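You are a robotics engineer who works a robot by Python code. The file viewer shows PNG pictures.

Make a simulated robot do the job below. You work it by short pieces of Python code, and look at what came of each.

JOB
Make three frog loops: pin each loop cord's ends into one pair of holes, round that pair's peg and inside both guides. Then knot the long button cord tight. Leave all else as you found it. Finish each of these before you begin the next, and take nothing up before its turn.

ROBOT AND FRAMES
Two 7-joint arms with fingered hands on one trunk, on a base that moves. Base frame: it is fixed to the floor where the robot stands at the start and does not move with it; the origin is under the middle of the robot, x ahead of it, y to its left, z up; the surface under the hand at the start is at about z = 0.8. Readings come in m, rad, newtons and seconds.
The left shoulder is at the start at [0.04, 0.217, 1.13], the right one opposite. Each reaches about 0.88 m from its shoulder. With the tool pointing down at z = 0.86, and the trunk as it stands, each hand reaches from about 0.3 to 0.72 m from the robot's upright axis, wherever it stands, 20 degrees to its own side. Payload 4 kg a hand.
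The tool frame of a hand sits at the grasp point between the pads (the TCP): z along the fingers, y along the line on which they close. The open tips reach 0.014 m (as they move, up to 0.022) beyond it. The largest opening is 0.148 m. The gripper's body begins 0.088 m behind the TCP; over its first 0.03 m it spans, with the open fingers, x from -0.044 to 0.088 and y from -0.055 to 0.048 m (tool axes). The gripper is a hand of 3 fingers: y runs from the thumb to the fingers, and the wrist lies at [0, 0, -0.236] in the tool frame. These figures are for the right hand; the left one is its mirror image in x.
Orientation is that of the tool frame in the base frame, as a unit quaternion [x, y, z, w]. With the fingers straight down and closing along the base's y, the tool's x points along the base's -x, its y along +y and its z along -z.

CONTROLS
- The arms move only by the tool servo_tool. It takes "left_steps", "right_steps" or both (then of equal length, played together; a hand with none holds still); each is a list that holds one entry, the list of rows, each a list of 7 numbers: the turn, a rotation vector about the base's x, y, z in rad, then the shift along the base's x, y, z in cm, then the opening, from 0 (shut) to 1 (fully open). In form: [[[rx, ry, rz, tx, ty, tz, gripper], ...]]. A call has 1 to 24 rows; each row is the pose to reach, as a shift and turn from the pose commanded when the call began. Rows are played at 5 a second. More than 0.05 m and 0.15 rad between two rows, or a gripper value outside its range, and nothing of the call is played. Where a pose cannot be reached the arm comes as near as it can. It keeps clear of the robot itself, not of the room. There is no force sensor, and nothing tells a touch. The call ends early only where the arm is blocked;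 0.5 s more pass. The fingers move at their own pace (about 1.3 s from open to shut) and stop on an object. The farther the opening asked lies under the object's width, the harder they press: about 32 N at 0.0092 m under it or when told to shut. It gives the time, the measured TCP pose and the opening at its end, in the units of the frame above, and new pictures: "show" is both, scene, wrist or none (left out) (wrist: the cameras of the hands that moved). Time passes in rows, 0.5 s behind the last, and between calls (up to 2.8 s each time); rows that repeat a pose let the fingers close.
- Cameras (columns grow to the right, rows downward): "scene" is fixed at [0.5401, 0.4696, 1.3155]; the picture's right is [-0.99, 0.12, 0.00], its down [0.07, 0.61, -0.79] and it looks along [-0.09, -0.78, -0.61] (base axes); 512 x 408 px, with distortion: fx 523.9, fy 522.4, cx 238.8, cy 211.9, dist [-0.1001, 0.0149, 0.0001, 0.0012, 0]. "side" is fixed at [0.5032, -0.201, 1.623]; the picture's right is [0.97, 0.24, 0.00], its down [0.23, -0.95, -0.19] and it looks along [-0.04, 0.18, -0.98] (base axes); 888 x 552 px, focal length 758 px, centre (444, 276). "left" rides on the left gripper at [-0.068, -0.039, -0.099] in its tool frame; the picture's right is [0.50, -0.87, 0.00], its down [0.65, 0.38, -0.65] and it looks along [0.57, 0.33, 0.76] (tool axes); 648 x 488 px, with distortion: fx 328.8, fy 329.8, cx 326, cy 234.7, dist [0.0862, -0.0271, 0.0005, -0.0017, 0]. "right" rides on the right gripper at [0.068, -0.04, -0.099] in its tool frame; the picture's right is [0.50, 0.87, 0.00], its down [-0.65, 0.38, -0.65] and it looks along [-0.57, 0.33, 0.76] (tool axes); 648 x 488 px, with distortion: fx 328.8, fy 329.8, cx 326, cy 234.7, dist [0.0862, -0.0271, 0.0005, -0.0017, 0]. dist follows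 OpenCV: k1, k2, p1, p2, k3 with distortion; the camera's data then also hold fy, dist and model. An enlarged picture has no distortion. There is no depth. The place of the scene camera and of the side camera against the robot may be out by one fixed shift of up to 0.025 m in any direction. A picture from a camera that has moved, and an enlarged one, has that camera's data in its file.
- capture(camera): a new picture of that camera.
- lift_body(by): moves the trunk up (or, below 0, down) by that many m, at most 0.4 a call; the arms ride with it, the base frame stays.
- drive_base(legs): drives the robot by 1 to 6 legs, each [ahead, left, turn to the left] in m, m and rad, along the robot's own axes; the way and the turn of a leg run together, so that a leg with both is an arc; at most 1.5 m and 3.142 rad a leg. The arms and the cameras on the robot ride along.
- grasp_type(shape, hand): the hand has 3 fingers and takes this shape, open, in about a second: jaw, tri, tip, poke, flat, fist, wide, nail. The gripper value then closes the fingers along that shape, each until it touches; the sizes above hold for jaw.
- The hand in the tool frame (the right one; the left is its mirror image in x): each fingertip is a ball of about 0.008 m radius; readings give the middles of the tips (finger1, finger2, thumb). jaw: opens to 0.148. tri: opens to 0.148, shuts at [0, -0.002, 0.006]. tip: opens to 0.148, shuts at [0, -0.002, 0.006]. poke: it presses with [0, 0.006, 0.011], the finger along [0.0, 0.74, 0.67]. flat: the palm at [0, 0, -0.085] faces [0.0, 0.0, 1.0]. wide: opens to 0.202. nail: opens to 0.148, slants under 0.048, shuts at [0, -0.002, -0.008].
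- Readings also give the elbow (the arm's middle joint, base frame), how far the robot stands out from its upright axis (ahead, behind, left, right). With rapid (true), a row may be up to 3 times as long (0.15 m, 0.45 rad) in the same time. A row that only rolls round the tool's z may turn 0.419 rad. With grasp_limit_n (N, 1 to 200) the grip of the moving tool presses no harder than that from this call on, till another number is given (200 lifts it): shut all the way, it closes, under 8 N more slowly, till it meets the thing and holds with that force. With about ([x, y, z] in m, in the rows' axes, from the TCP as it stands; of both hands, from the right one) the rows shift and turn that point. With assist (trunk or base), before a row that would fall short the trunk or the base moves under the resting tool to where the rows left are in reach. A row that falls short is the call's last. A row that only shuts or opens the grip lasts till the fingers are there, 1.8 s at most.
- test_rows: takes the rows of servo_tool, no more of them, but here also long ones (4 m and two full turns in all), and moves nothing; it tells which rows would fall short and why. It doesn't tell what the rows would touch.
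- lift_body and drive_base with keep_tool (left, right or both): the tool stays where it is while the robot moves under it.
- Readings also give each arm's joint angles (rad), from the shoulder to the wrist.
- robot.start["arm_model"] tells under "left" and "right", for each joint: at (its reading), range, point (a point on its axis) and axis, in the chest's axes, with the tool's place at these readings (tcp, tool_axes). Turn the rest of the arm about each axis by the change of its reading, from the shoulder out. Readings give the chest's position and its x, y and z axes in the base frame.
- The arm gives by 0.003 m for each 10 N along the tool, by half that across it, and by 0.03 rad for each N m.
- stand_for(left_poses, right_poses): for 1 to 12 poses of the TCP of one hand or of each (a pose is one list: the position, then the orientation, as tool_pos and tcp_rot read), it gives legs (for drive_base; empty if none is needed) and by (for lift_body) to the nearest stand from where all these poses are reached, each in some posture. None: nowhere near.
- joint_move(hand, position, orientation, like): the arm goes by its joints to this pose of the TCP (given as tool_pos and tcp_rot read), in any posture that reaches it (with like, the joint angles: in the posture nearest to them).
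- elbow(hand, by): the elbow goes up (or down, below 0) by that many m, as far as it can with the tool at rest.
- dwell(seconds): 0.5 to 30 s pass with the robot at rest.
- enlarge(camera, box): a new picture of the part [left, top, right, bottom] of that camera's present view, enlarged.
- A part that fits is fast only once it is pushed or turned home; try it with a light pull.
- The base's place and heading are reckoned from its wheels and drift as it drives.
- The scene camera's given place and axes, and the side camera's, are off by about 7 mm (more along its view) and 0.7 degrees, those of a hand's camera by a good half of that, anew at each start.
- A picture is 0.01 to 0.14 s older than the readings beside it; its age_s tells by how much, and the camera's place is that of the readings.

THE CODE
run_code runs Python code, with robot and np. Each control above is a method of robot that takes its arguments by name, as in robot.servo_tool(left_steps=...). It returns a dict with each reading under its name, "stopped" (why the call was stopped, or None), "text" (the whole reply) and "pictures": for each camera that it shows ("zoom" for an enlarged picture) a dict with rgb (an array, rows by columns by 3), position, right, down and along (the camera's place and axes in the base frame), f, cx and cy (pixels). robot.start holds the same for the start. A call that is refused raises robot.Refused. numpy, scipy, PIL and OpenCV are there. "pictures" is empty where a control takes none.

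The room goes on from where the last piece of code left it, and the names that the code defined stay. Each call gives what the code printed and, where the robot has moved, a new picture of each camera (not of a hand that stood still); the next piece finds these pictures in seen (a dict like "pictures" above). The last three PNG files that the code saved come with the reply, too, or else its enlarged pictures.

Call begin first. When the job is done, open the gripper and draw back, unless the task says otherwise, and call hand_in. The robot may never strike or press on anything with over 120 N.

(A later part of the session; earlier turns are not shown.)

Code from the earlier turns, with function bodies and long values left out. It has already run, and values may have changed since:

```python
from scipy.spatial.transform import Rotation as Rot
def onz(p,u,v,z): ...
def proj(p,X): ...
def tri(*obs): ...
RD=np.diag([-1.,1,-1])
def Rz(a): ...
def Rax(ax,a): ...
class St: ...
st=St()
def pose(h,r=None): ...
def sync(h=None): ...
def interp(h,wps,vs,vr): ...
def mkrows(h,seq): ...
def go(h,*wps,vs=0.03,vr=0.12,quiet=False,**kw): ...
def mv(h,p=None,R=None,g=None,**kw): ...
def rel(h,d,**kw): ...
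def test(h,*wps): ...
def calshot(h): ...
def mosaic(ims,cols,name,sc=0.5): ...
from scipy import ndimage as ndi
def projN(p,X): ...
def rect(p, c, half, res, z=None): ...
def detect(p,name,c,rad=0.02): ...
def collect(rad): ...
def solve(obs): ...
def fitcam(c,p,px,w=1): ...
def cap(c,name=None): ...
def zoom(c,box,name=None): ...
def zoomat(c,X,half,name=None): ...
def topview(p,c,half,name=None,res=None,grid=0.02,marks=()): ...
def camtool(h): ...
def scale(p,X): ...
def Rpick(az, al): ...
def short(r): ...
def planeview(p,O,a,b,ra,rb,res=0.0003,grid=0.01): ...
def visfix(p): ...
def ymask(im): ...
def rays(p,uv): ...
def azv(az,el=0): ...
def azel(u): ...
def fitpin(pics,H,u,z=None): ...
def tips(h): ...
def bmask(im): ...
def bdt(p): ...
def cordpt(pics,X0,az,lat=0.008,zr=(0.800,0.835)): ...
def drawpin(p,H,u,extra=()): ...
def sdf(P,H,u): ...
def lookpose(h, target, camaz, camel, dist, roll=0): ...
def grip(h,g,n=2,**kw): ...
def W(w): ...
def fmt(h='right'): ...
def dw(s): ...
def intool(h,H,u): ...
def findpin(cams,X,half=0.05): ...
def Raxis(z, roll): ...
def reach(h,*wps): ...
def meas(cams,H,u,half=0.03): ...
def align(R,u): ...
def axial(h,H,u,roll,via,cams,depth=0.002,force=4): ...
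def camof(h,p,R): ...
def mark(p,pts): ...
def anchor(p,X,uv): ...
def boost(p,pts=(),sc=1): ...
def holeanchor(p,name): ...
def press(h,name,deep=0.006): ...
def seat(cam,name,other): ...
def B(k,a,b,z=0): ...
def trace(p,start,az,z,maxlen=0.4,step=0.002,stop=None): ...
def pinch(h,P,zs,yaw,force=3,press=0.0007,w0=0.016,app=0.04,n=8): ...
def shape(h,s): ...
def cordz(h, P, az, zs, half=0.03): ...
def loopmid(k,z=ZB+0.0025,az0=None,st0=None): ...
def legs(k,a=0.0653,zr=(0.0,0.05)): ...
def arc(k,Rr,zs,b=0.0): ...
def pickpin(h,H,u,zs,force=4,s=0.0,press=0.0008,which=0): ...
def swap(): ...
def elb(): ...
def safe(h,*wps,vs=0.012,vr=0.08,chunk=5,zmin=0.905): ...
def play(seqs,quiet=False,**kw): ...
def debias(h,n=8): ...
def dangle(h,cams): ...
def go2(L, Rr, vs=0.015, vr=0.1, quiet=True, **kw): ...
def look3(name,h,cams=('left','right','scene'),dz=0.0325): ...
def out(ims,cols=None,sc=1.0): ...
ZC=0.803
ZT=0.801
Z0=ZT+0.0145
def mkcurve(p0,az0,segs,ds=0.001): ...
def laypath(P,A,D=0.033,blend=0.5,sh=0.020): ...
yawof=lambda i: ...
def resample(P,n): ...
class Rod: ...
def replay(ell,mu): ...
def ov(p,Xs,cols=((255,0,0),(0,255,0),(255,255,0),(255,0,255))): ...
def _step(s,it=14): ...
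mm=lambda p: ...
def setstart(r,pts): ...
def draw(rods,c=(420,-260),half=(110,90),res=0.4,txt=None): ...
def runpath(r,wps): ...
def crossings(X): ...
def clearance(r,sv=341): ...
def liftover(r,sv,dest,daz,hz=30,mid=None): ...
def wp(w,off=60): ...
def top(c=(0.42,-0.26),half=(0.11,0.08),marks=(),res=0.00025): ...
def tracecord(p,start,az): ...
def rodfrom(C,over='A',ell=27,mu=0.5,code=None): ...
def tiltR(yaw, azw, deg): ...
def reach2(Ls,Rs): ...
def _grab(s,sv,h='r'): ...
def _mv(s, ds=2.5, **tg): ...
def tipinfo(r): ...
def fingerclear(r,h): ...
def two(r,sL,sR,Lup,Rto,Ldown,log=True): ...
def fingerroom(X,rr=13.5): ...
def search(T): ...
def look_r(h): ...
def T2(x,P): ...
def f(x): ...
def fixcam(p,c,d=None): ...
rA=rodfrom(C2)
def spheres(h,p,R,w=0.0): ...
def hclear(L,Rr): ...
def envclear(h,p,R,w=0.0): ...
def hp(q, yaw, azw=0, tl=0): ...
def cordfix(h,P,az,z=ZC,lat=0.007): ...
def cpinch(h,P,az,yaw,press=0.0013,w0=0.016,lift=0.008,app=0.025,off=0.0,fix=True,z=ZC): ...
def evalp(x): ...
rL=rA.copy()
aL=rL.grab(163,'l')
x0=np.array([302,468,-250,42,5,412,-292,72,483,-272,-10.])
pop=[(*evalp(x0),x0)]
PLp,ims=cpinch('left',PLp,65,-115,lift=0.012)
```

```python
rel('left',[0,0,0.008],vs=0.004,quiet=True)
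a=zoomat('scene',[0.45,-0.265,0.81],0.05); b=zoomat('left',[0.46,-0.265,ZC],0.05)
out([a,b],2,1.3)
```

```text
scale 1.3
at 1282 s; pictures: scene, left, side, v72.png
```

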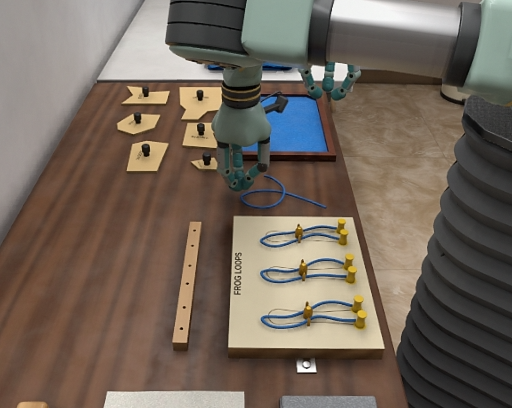

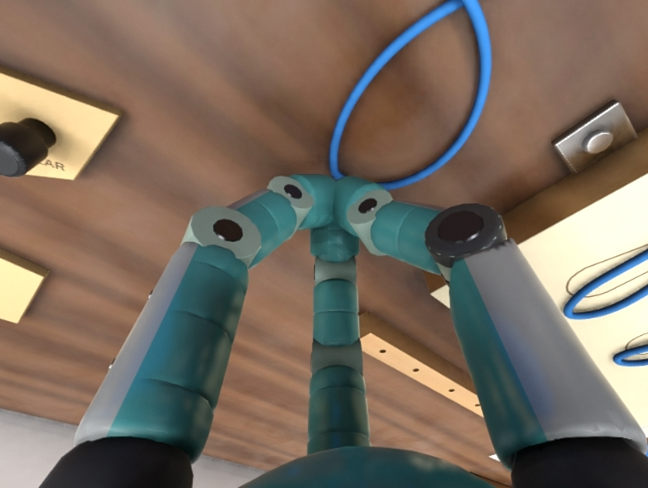

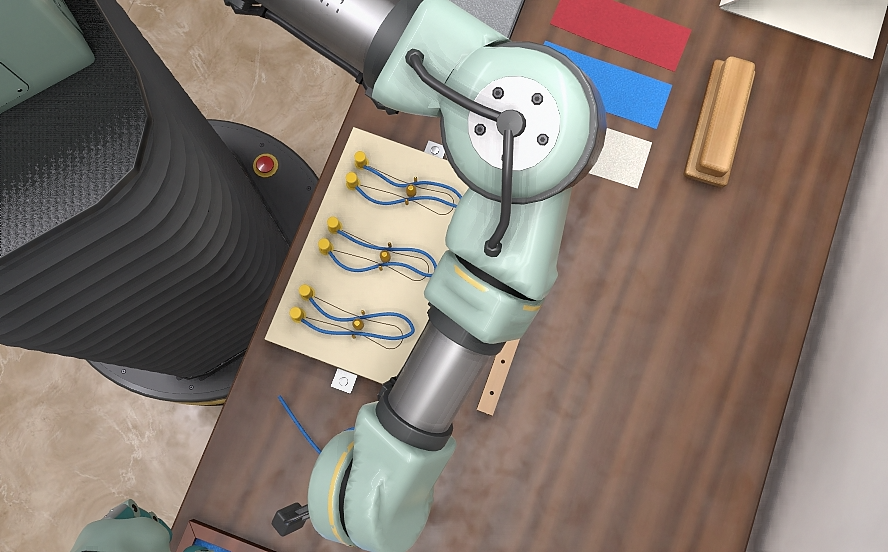

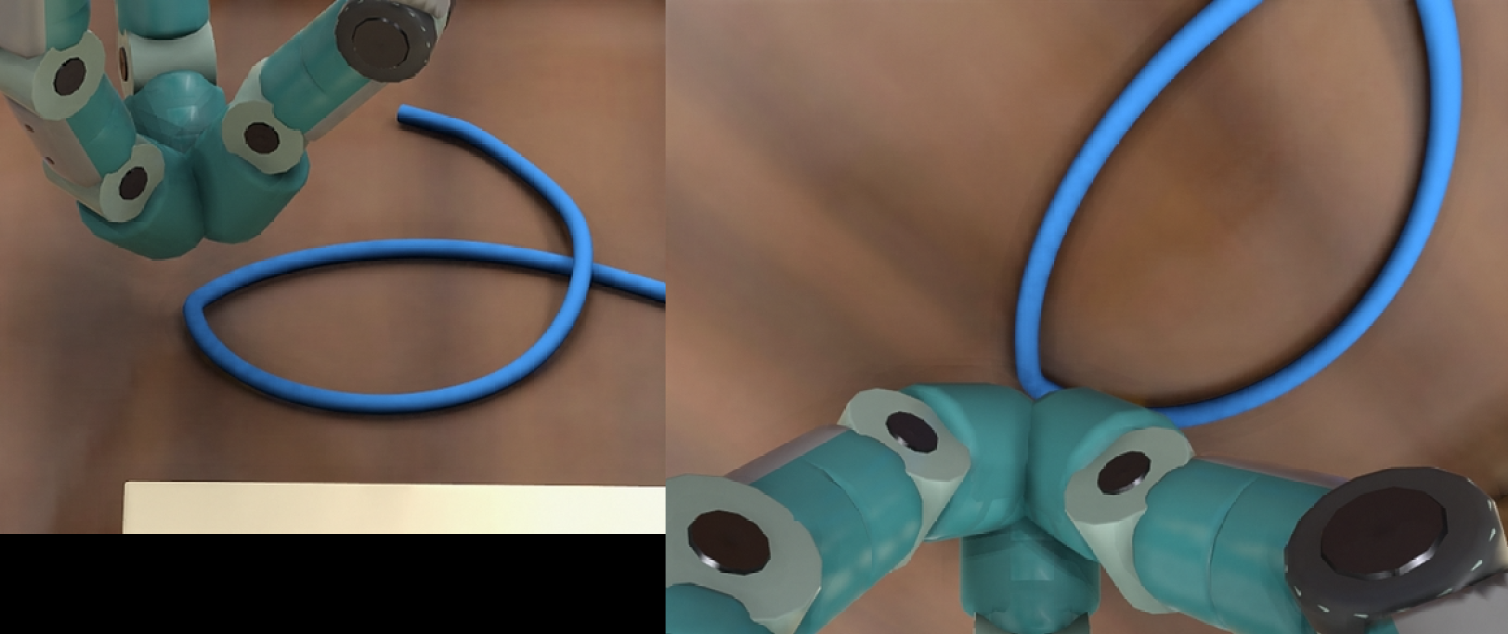

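```python
mv('left',[0.476,-0.266,0.865],g=W(0.05),quiet=True)
q=zoomat('left',[0.465,-0.265,ZC],0.04)
im=topview(q,[0.465,-0.265,ZC],(0.03,0.03),res=0.0001,grid=0.005); out([im],1,1)
```

```text
at 1285 s; pictures: scene, left, side, v73.png
```

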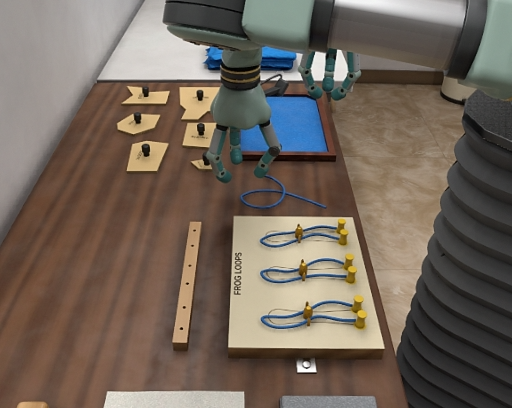

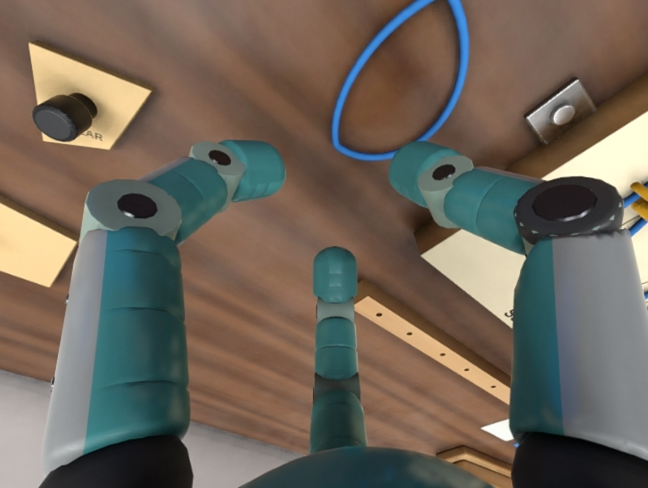

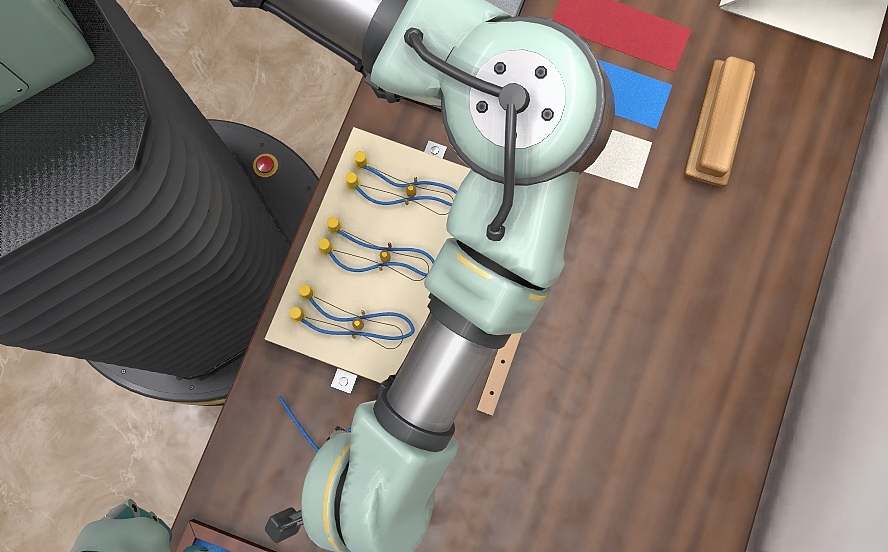

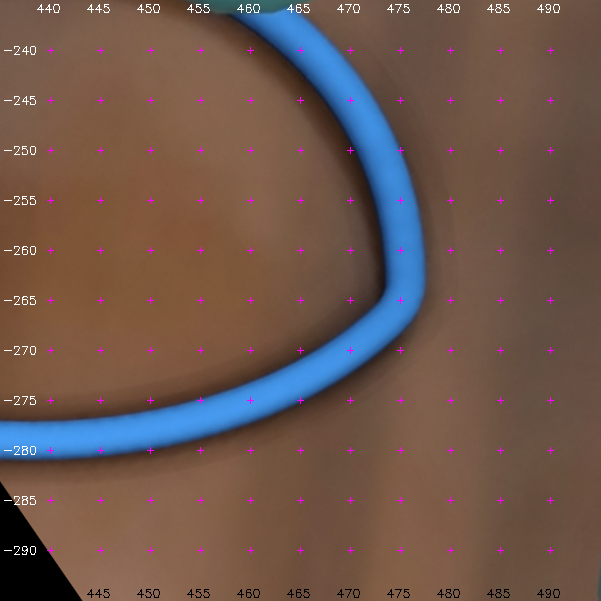

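```python
def cpinch(h,P,az,yaw,press=0.002,w0=0.014,lift=0.008,app=0.025,off=0.0,fix=True,z=ZC,force=10,n=6):
    mv(h,[P[0],P[1],Z0+app],Rz(yaw)@RD,g=W(max(w0,0.02)),quiet=True,vs=0.015,grasp_limit_n=force)
    if fix:
        P2,q=cordfix(h,P,az,z)
        if np.linalg.norm(P2-P[:2])<0.004: P=P2
    P=np.array(P[:2])+off*azv(az+90)[:2]
    mv(h,[P[0],P[1],Z0+0.008],g=W(w0),vs=0.008,quiet=True); mv(h,[P[0],P[1],Z0-press],vs=0.003); print(fmt(h))
    a=zoomat(h,[P[0],P[1],ZT+0.003],0.035)
    grip(h,0,n=n,grasp_limit_n=force); print(fmt(h),'z',pose(h)[0][2]); a2=zoomat(h,[P[0],P[1],ZT+0.003],0.035)
    if lift: rel(h,[0,0,lift+press],vs=0.003,quiet=True); print(fmt(h))
    return P,[a,a2,zoomat(h,[P[0],P[1],ZT+0.003+lift],0.035)]
PLp,ims=cpinch('left',np.array([0.4752,-0.2648]),66,-114,lift=0.014,fix=False)
out(ims+[zoomat('scene',[0.45,-0.265,0.81],0.05)],2,0.9)
```

```text
left pos [ 0.4756 -0.2648  0.8151] err [0.4 0.  1.6] rerr [-0.03  0.25 -0.18] w 0.0136
r [14.8 15.2 15.5] z [5.9 5.8 6.6] w 13.6
r [5.4 6.  4.6] z [6.  4.8 5.6] w 0.0 z 0.8156
r [5.9 6.  4.6] z [5.1 4.8 5.6] w 0.0
scale 0.9
at 1292 s; pictures: scene, left, side, v74.png
```

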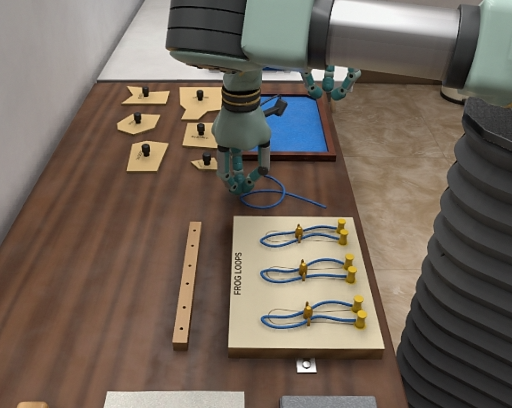

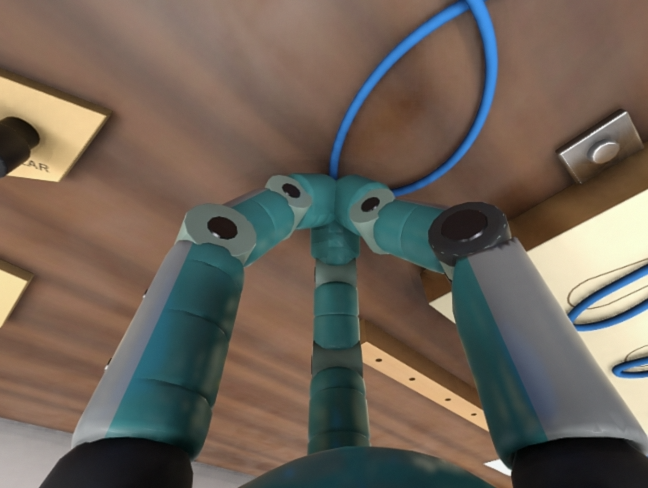

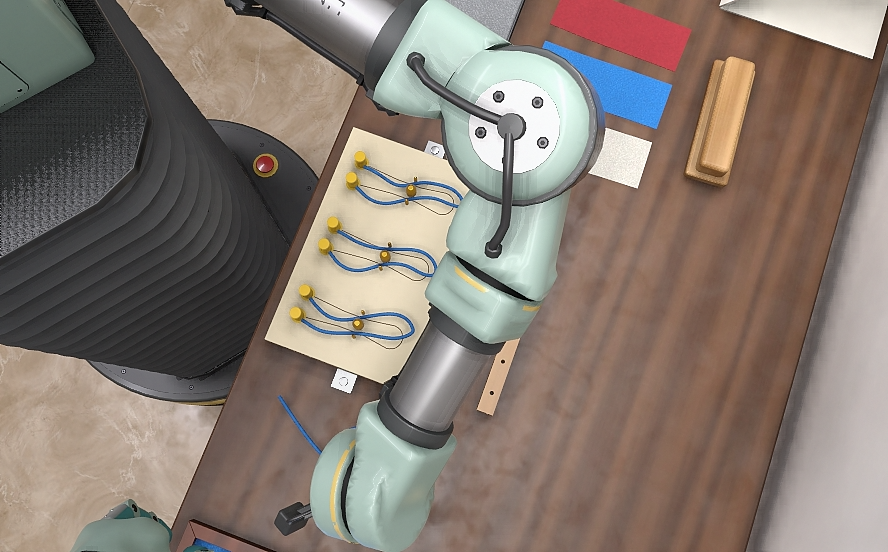

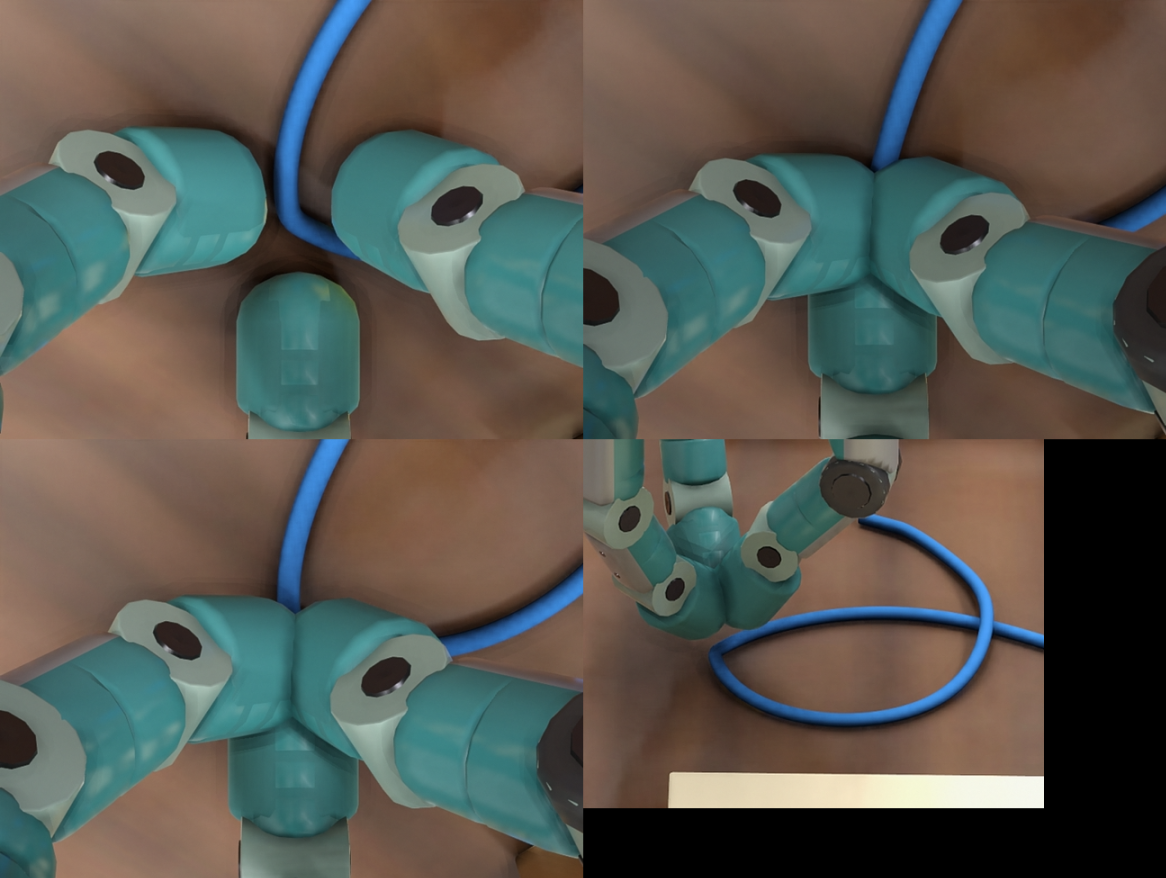

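```python
PLp,ims=cpinch('left',np.array([0.4755,-0.2648]),66,-114,lift=0.014,fix=False,force=4,press=0.0013,n=7)
out(ims[1:]+[zoomat('scene',[0.45,-0.265,0.81],0.05)],3,1)
```

```text
left pos [ 0.4766 -0.2649  0.8157] err [ 1.1 -0.1  1.5] rerr [ 0.07  0.32 -0.18] w 0.0141
r [14.3 14.1 15.1] z [6.1 6.  6.6] w 14.1
r [5.6 6.6 4.5] z [8.2 8.8 8.6] w 0.0 z 0.8158
r [5.7 7.  6.5] z [7.5 6.8 7. ] w 0.0
at 1299 s; pictures: scene, side, v75.png
```

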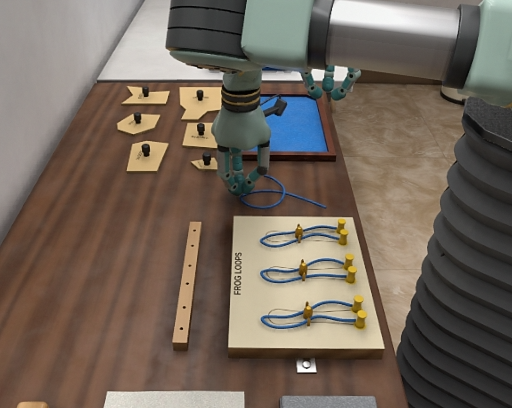

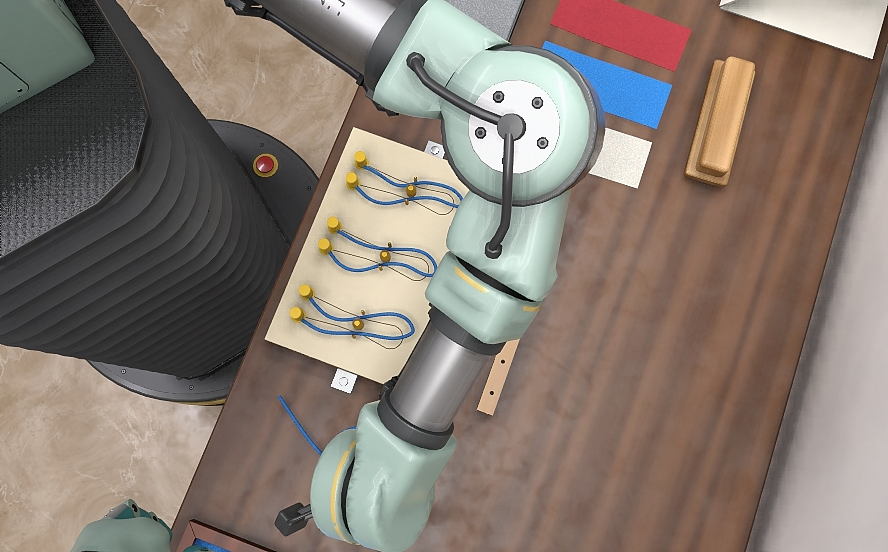

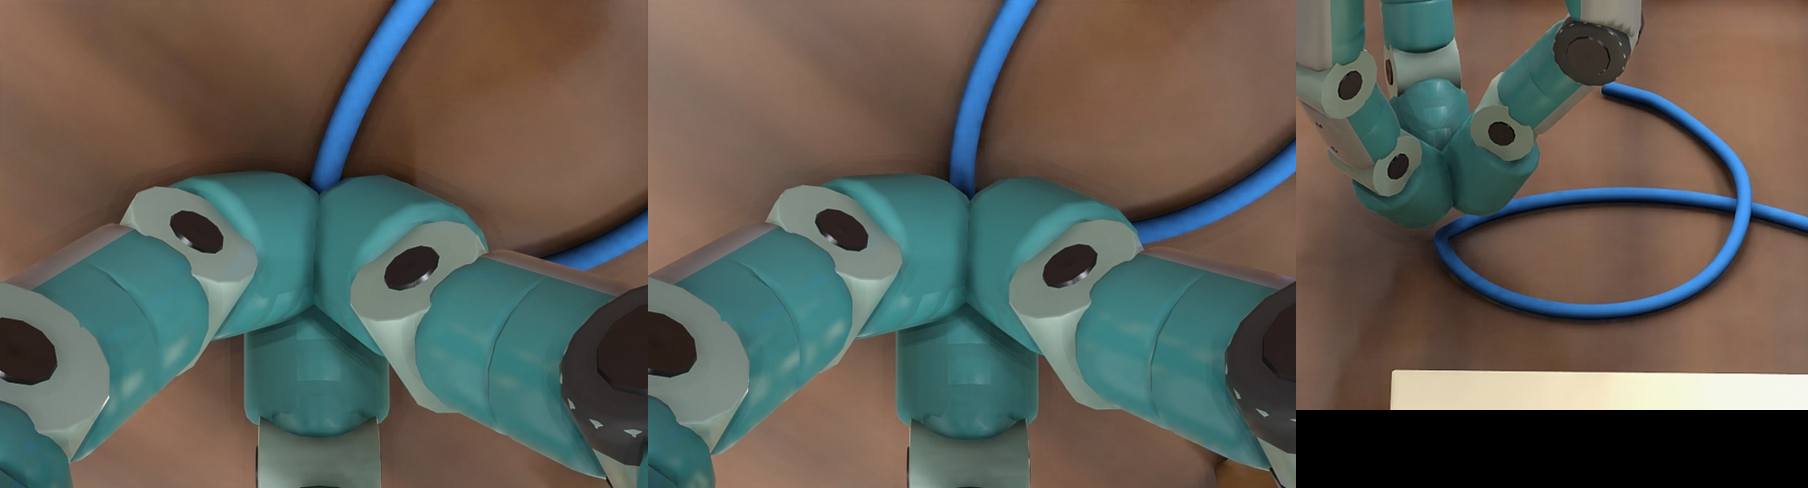

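```python
def ppinch(h,P,yaw,w1=0.001,press=0.002,w0=0.014,lift=0.014,force=200):
    mv(h,[P[0],P[1],Z0+0.012],Rz(yaw)@RD,g=W(w0),quiet=True,vs=0.012,grasp_limit_n=force)
    mv(h,[P[0],P[1],Z0-press],vs=0.003); print(fmt(h))
    grip(h,W(w1),n=5); print(fmt(h),'z',pose(h)[0][2]); a2=zoomat(h,[P[0],P[1],ZT+0.003],0.035)
    rel(h,[0,0,lift+press],vs=0.003,quiet=True); print(fmt(h))
    return [a2,zoomat(h,[P[0],P[1],ZT+0.003+lift],0.035),zoomat('scene',[P[0]-0.02,P[1],0.81],0.05)]
out(ppinch('left',[0.4755,-0.2648],-114),3,1)
```

```text
left pos [ 0.4764 -0.2653  0.8141] err [ 0.9 -0.5  0.6] rerr [ 0.07  0.32 -0.18] w 0.0154
r [15.2 14.3 14.6] z [5.9 4.8 6.1] w 15.4
r [4.5 5.1 3.9] z [4.4 6.  4.4] w 0.3 z 0.8138
r [4.5 5.1 3.9] z [4.4 4.7 4.4] w 0.3
at 1307 s; pictures: scene, side, v76.png
```

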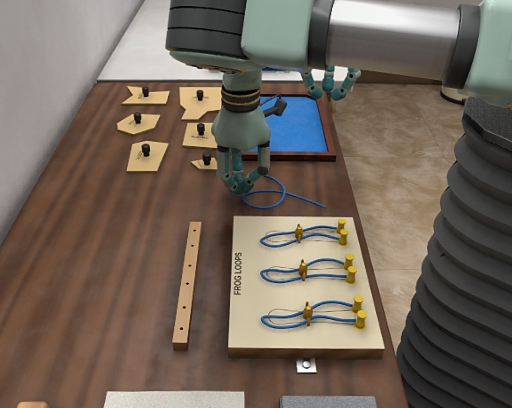

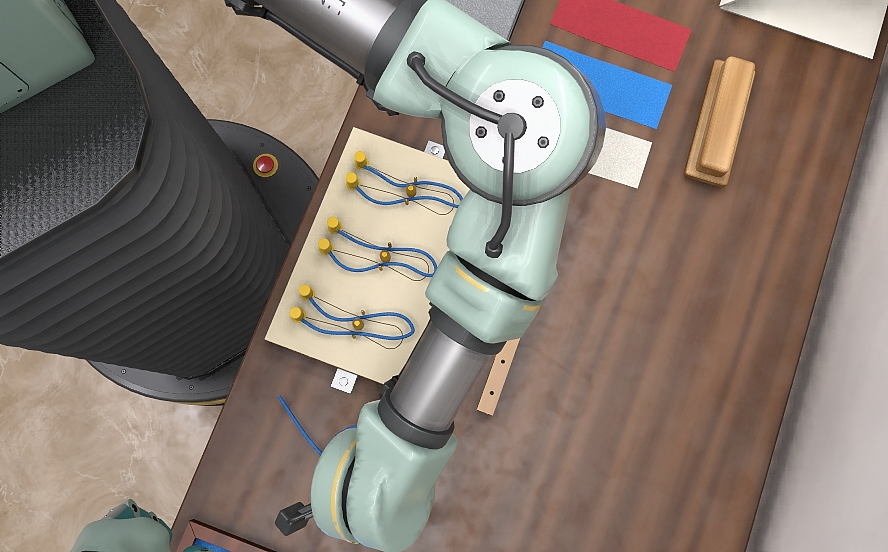

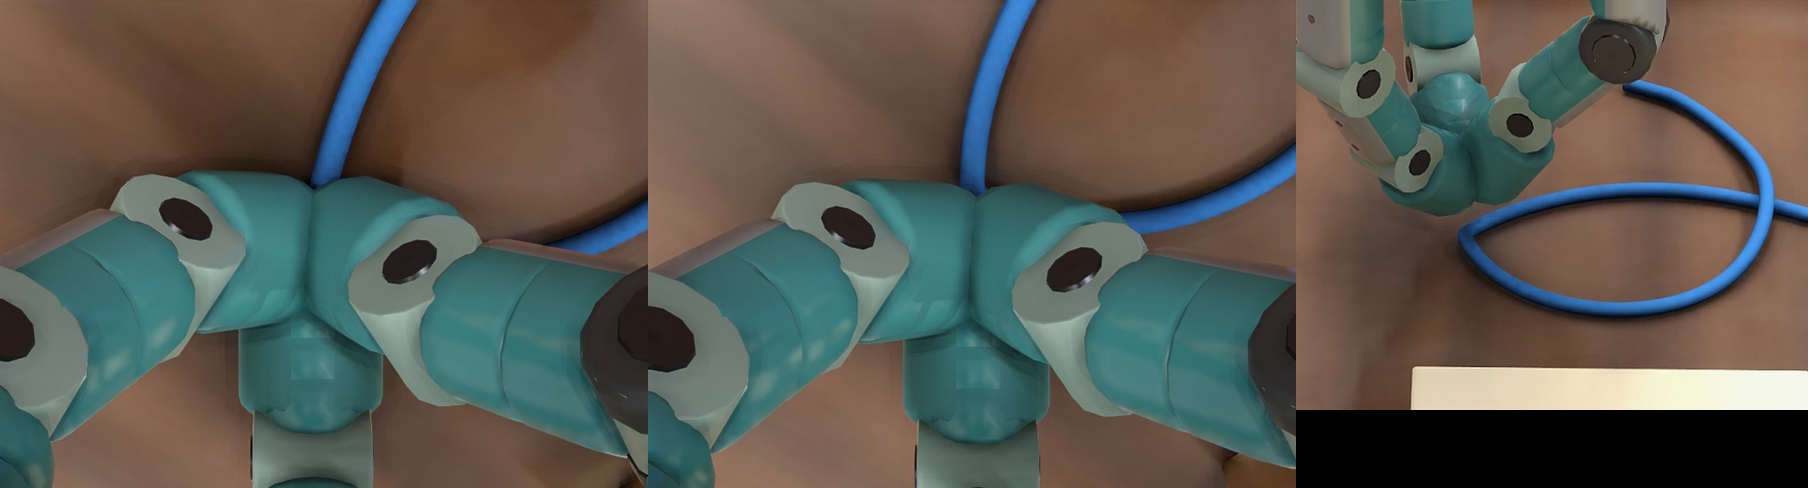

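```python
rel('left',[0,0,0.015],quiet=True)
for force in (200,2):
    for w in (0.005,0.003,0.002,0.001,0.0):
        grip('left',W(0.014),n=3,grasp_limit_n=force); grip('left',W(w),n=5); print(force,w,fmt('left'))
```

```text
200 0.005 r [10.4 10.2  9.4] z [6.3 5.4 5.7] w 4.9
200 0.003 r [ 9.1 10.3  9.1] z [6.  5.8 6.5] w 2.9
200 0.002 r [6.8 6.5 5. ] z [5.8 6.5 6.5] w 0.0
200 0.001 r [6.2 5.7 3.6] z [4.8 5.2 4.8] w 0.5
200 0.0 r [6.  6.  5.5] z [5.9 5.1 5.9] w 0.0
2 0.005 r [10.3 10.  11. ] z [6.3 6.  5.8] w 5.8
2 0.003 r [9.1 9.8 9. ] z [6.1 5.7 5.8] w 3.1
2 0.002 r [7.7 6.5 6.5] z [7.5 6.7 6.8] w 0.0
2 0.001 r [7.3 7.8 7.2] z [7.4 7.7 7.4] w 0.1
2 0.0 r [6.5 7.8 7.1] z [7.2 6.  7.4] w 0.0
at 1336 s; pictures: scene, left, side
```

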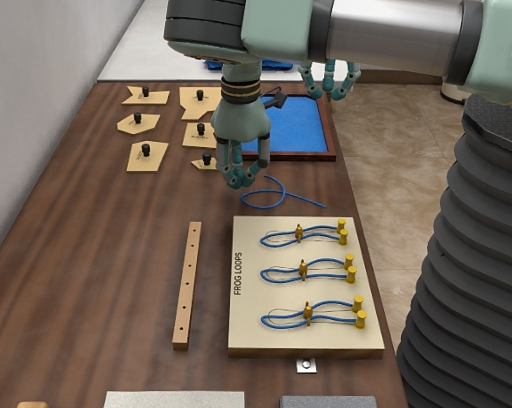

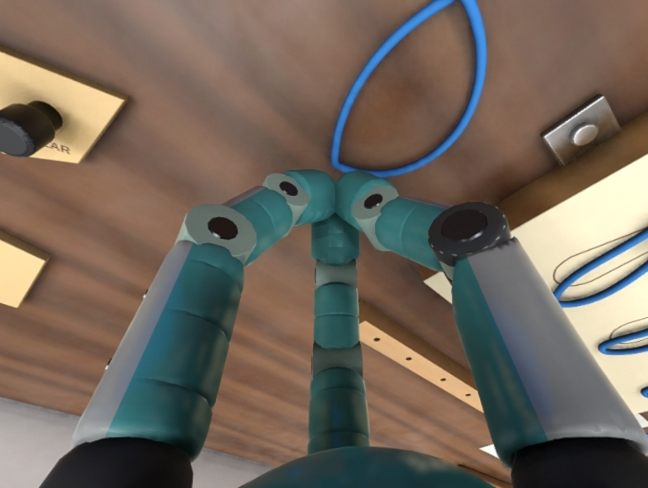

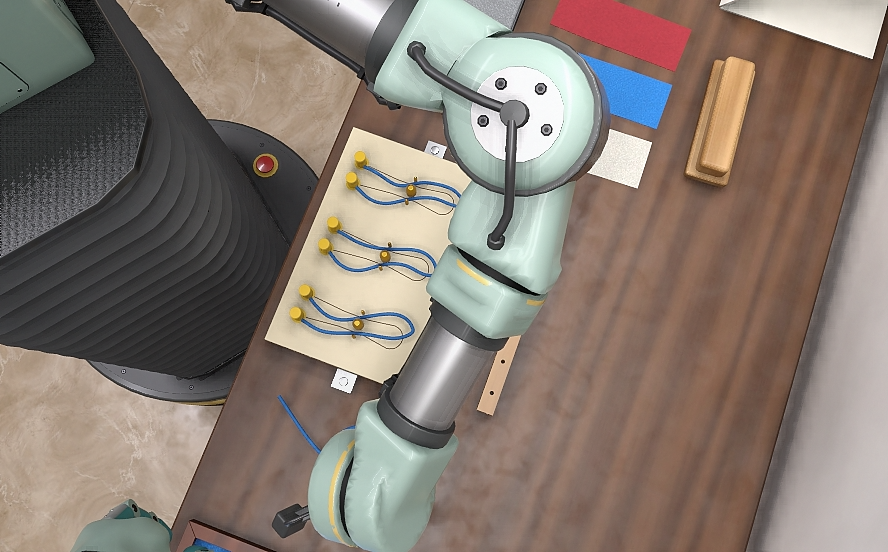

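```python
out(ppinch('left',[0.4755,-0.2648],-114,w1=0.0,press=0.0015,force=1.5,w0=0.010),3,1)
```

```text
left pos [ 0.476  -0.2648  0.8164] err [0.5 0.  2.4] rerr [-0.03  0.25 -0.18] w 0.0104
r [12.7 12.5 13.1] z [6.8 6.4 5.9] w 10.4
r [7.7 8.4 8.5] z [6.1 6.9 5.6] w 0.0 z 0.8169
r [7.7 8.4 8.5] z [6.1 6.9 5.6] w 0.0
at 1342 s; pictures: scene, left, side, v77.png
```

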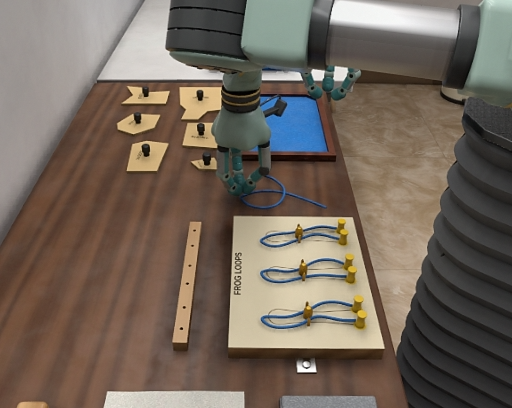

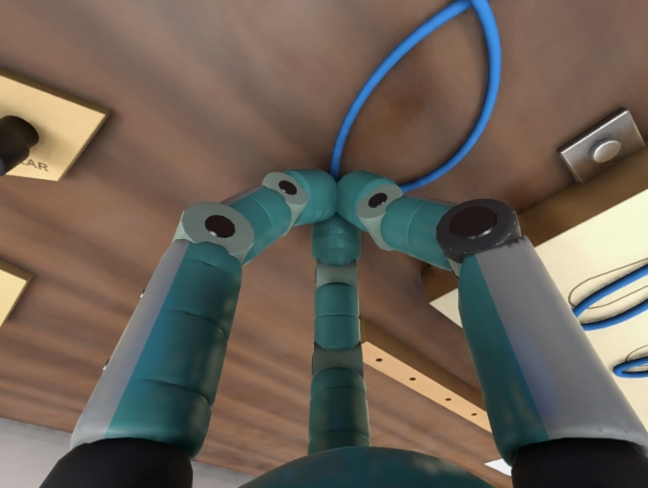

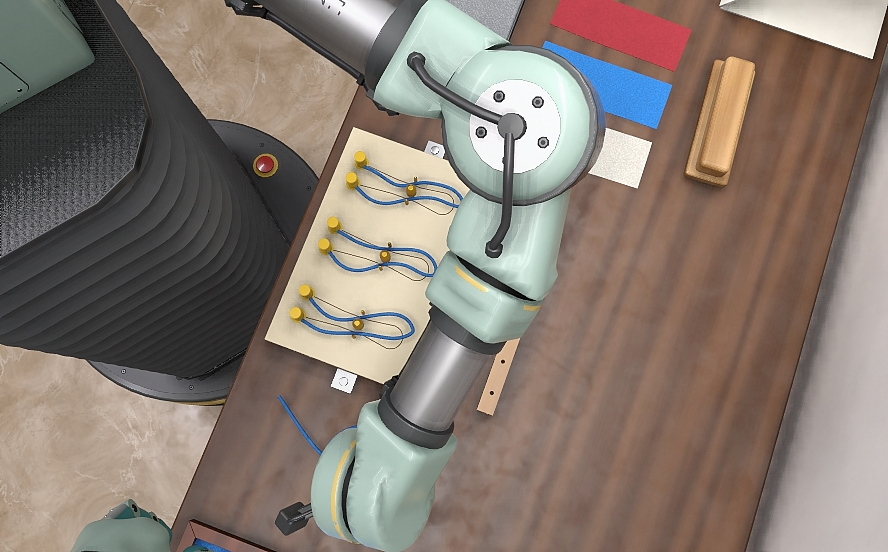

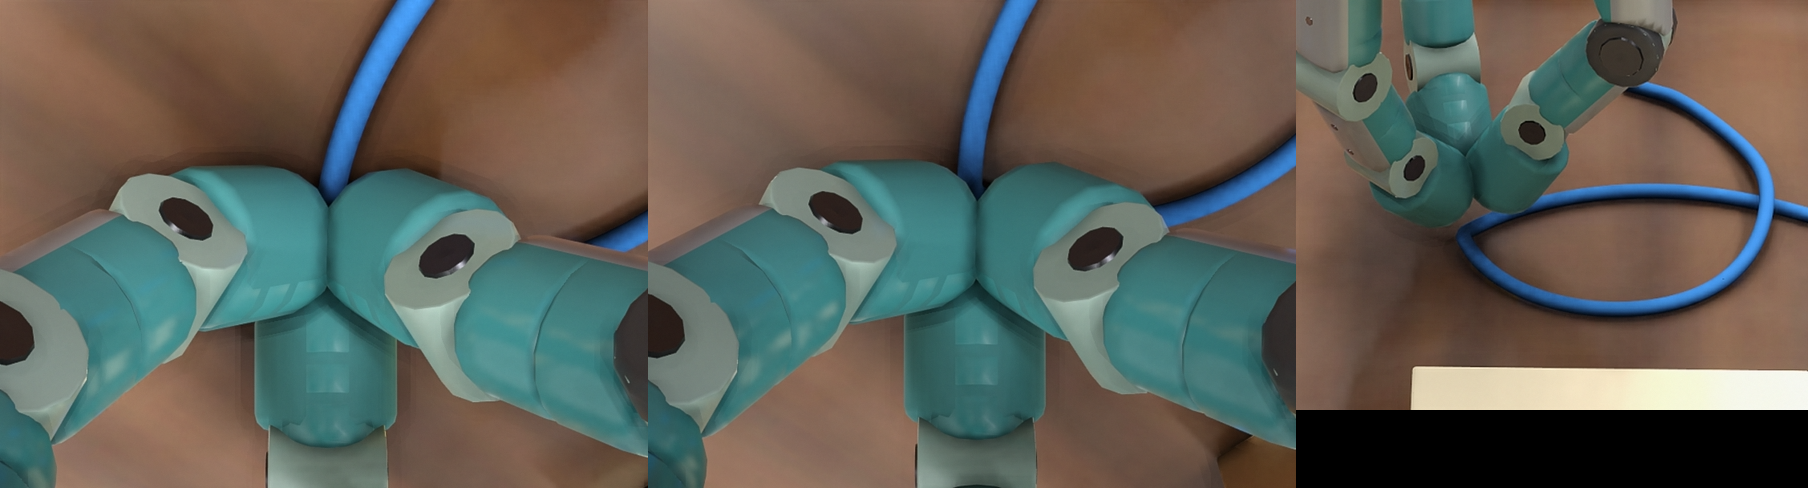

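```python
def held(P,h=None):
    s=zoomat('scene',[P[0],P[1],ZC],0.03); v=[]
    for dx in np.arange(-0.005,0.0051,0.001):
        for dy in np.arange(-0.002,0.0051,0.001):
            uv=projN(s,np.array([P[0]+dx,P[1]+dy,ZC]))[0].astype(int); v.append(bmask(s['rgb'][uv[1]:uv[1]+1,uv[0]:uv[0]+1])[0,0])
    return np.mean(v)<0.03,s
def vertex(h,P0):
    mv(h,[P0[0],P0[1],0.862],Rz(-114)@RD,g=W(0.06),quiet=True); q=zoomat(h,[P0[0]-0.01,P0[1],ZC],0.045)
    im,XX,YY=rect(q,np.array([P0[0],P0[1],ZC]),0.02,0.0002); m=ndi.binary_opening(bmask(im),iterations=3); d=ndi.distance_transform_edt(m)*0.0002
    k=d>0.0015; sc=XX[k]*np.cos(np.radians(-24))+YY[k]*np.sin(np.radians(-24)); j=sc>sc.max()-0.0006
    return np.array([XX[k][j].mean(),YY[k][j].mean()])
def fpinch(h,P,yaw,press=0.0013,w0=0.016,lift=0.016,force=200):
    mv(h,[P[0],P[1],Z0+0.014],Rz(yaw)@RD,g=W(w0),quiet=True,vs=0.012,grasp_limit_n=force)
    mv(h,[P[0],P[1],Z0-press],vs=0.003,quiet=True); a1=zoomat(h,[P[0],P[1],ZT+0.003],0.035)
    grip(h,0,n=4); print(fmt(h),'z',pose(h)[0][2])
    rel(h,[0,0,lift+press],vs=0.003,quiet=True); print(fmt(h))
    return a1
ims=[]; V=np.array([0.4755,-0.2648])
for yaw,off in ((-88,0),(-114,-0.004),(-138,0)):
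    V=vertex('left',V); Pp=V+off*azv(-24)[:2]; a1=fpinch('left',Pp,yaw,w0=0.018); ok,s=held(V); print(yaw,off,V,ok); ims+=[a1,s]
    if ok: break
out(ims,2,0.8)
```

```text
r [5.9 5.2 3. ] z [6.9 7.  7.1] w 0.0 z 0.8158
r [5.1 4.1 4.9] z [5.9 5.8 6.3] w 0.0
-88 0 [ 0.4761 -0.2644] False
r [6.  8.  5.8] z [7.6 7.3 8. ] w 0.0 z 0.8173
r [4.6 5.4 4.9] z [6.  6.2 5.9] w 0.0
-114 -0.004 [ 0.4771 -0.264 ] False
r [4.1 5.2 3.3] z [7.5 7.1 5.3] w 0.0 z 0.8172
r [4.1 5.2 3.3] z [7.5 7.  5.3] w 0.0
-138 0 [ 0.4759 -0.2617] False
scale 0.8
at 1366 s; pictures: scene, left, side, v78.png
```

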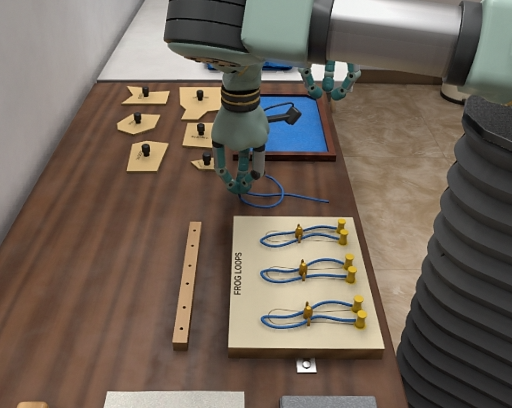

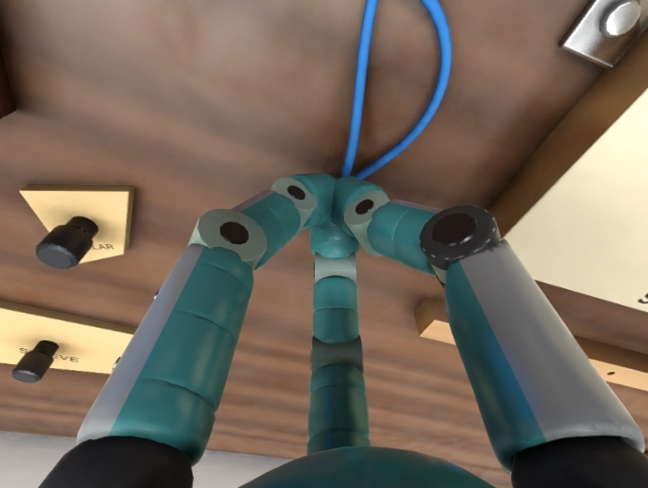

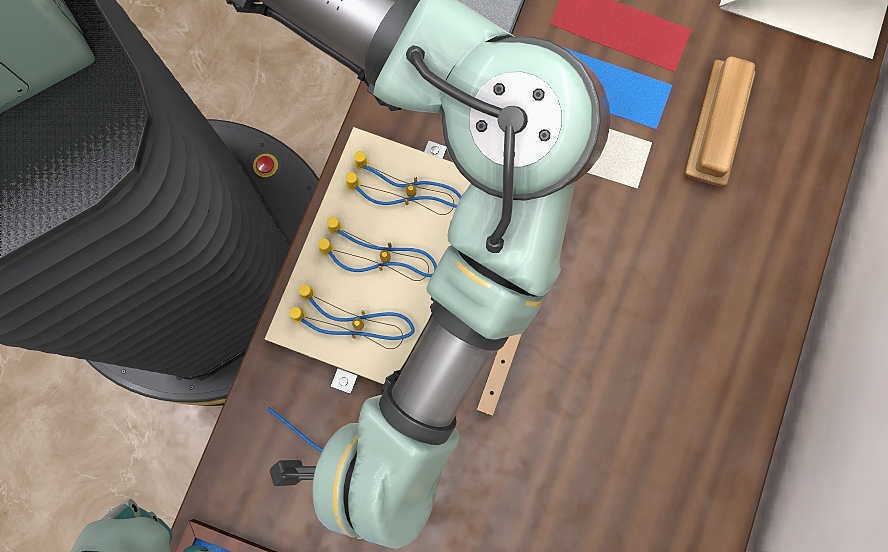

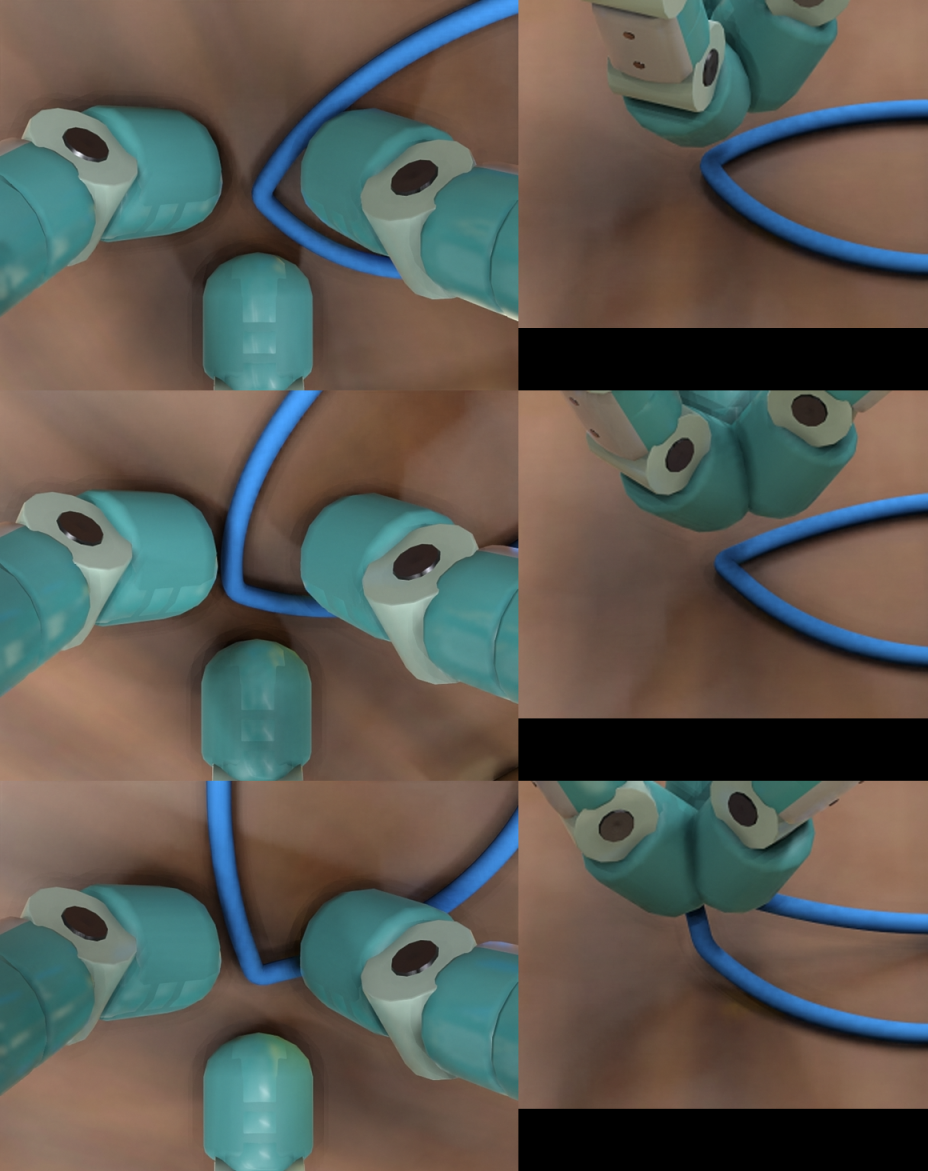

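```python
def qof(h):
    p,R=st.cmd[h]; q=p+R[:,2]*0.0125; return np.array([q[0]*1000,q[1]*1000,(q[2]-ZT)*1000])
def goq(h,q,yaw,azw=0,tl=0,n=None,vs=0.004,vr=0.06,g=None,run=True):
    # move the pinch point along a straight line while the hand turns about it
    q0=qof(h); R0=st.cmd[h][1]; R1=tiltR(yaw,azw,tl); rv=Rot.from_matrix(R1@R0.T).as_rotvec(); q=np.array(q,float)
    n=n or max(1,int(np.ceil(max(np.linalg.norm(q-q0)/1000/vs,np.linalg.norm(rv)/vr)))); seq=[]
    for t in np.arange(1,n+1)/n:
        R=Rot.from_rotvec(rv*t).as_matrix()@R0; qq=q0+(q-q0)*t
        seq.append((np.array([qq[0]/1000,qq[1]/1000,ZT+qq[2]/1000])-R[:,2]*0.0125,R,st.g[h] if g is None else g))
    o='right' if h=='left' else 'left'; mc=99; me=99
    for p,R,g_ in seq:
        A={h:(p,R,g_*0.148),o:(*st.cmd[o],st.g[o]*0.148)}; mc=min(mc,hclear(A['left'],A['right'])[0]); me=min(me,envclear(h,p,R,g_*0.148)[0])
    t=robot.test_rows(**{h+'_steps':[mkrows(h,seq[::max(1,len(seq)//8)]+[seq[-1]])]})['text'].split('\n')[0]
    print(h,'hand clear',mc,'env',me,t[:120])
    if not run: return
    assert t.startswith('every') and mc>2 and me>-1.6
    play({h:seq},quiet=True)
print(qof('left')); 
goq('left',(480,-256,16),-115,45,38); print(fmt('left'),st.r['left_joint angles'])
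a=cap('left'); s=zoomat('scene',[0.42,-0.265,0.81],0.08)
out([a,s,topview(a,[0.42,-0.27,ZC],(0.10,0.08),res=0.0003,grid=0.02)],3,1)
```

```text
[ 475.8889 -261.7167   18.    ]
left hand clear 68.3 env 8.0 every row is in reach
r [4.1 5.2 3.3] z [7.5 7.  5.3] w 0.0 [1.335, 0.843, -1.721, 1.532, -1.351, 1.009, -2.66]
at 1372 s; pictures: scene, left, side, v79.png
```

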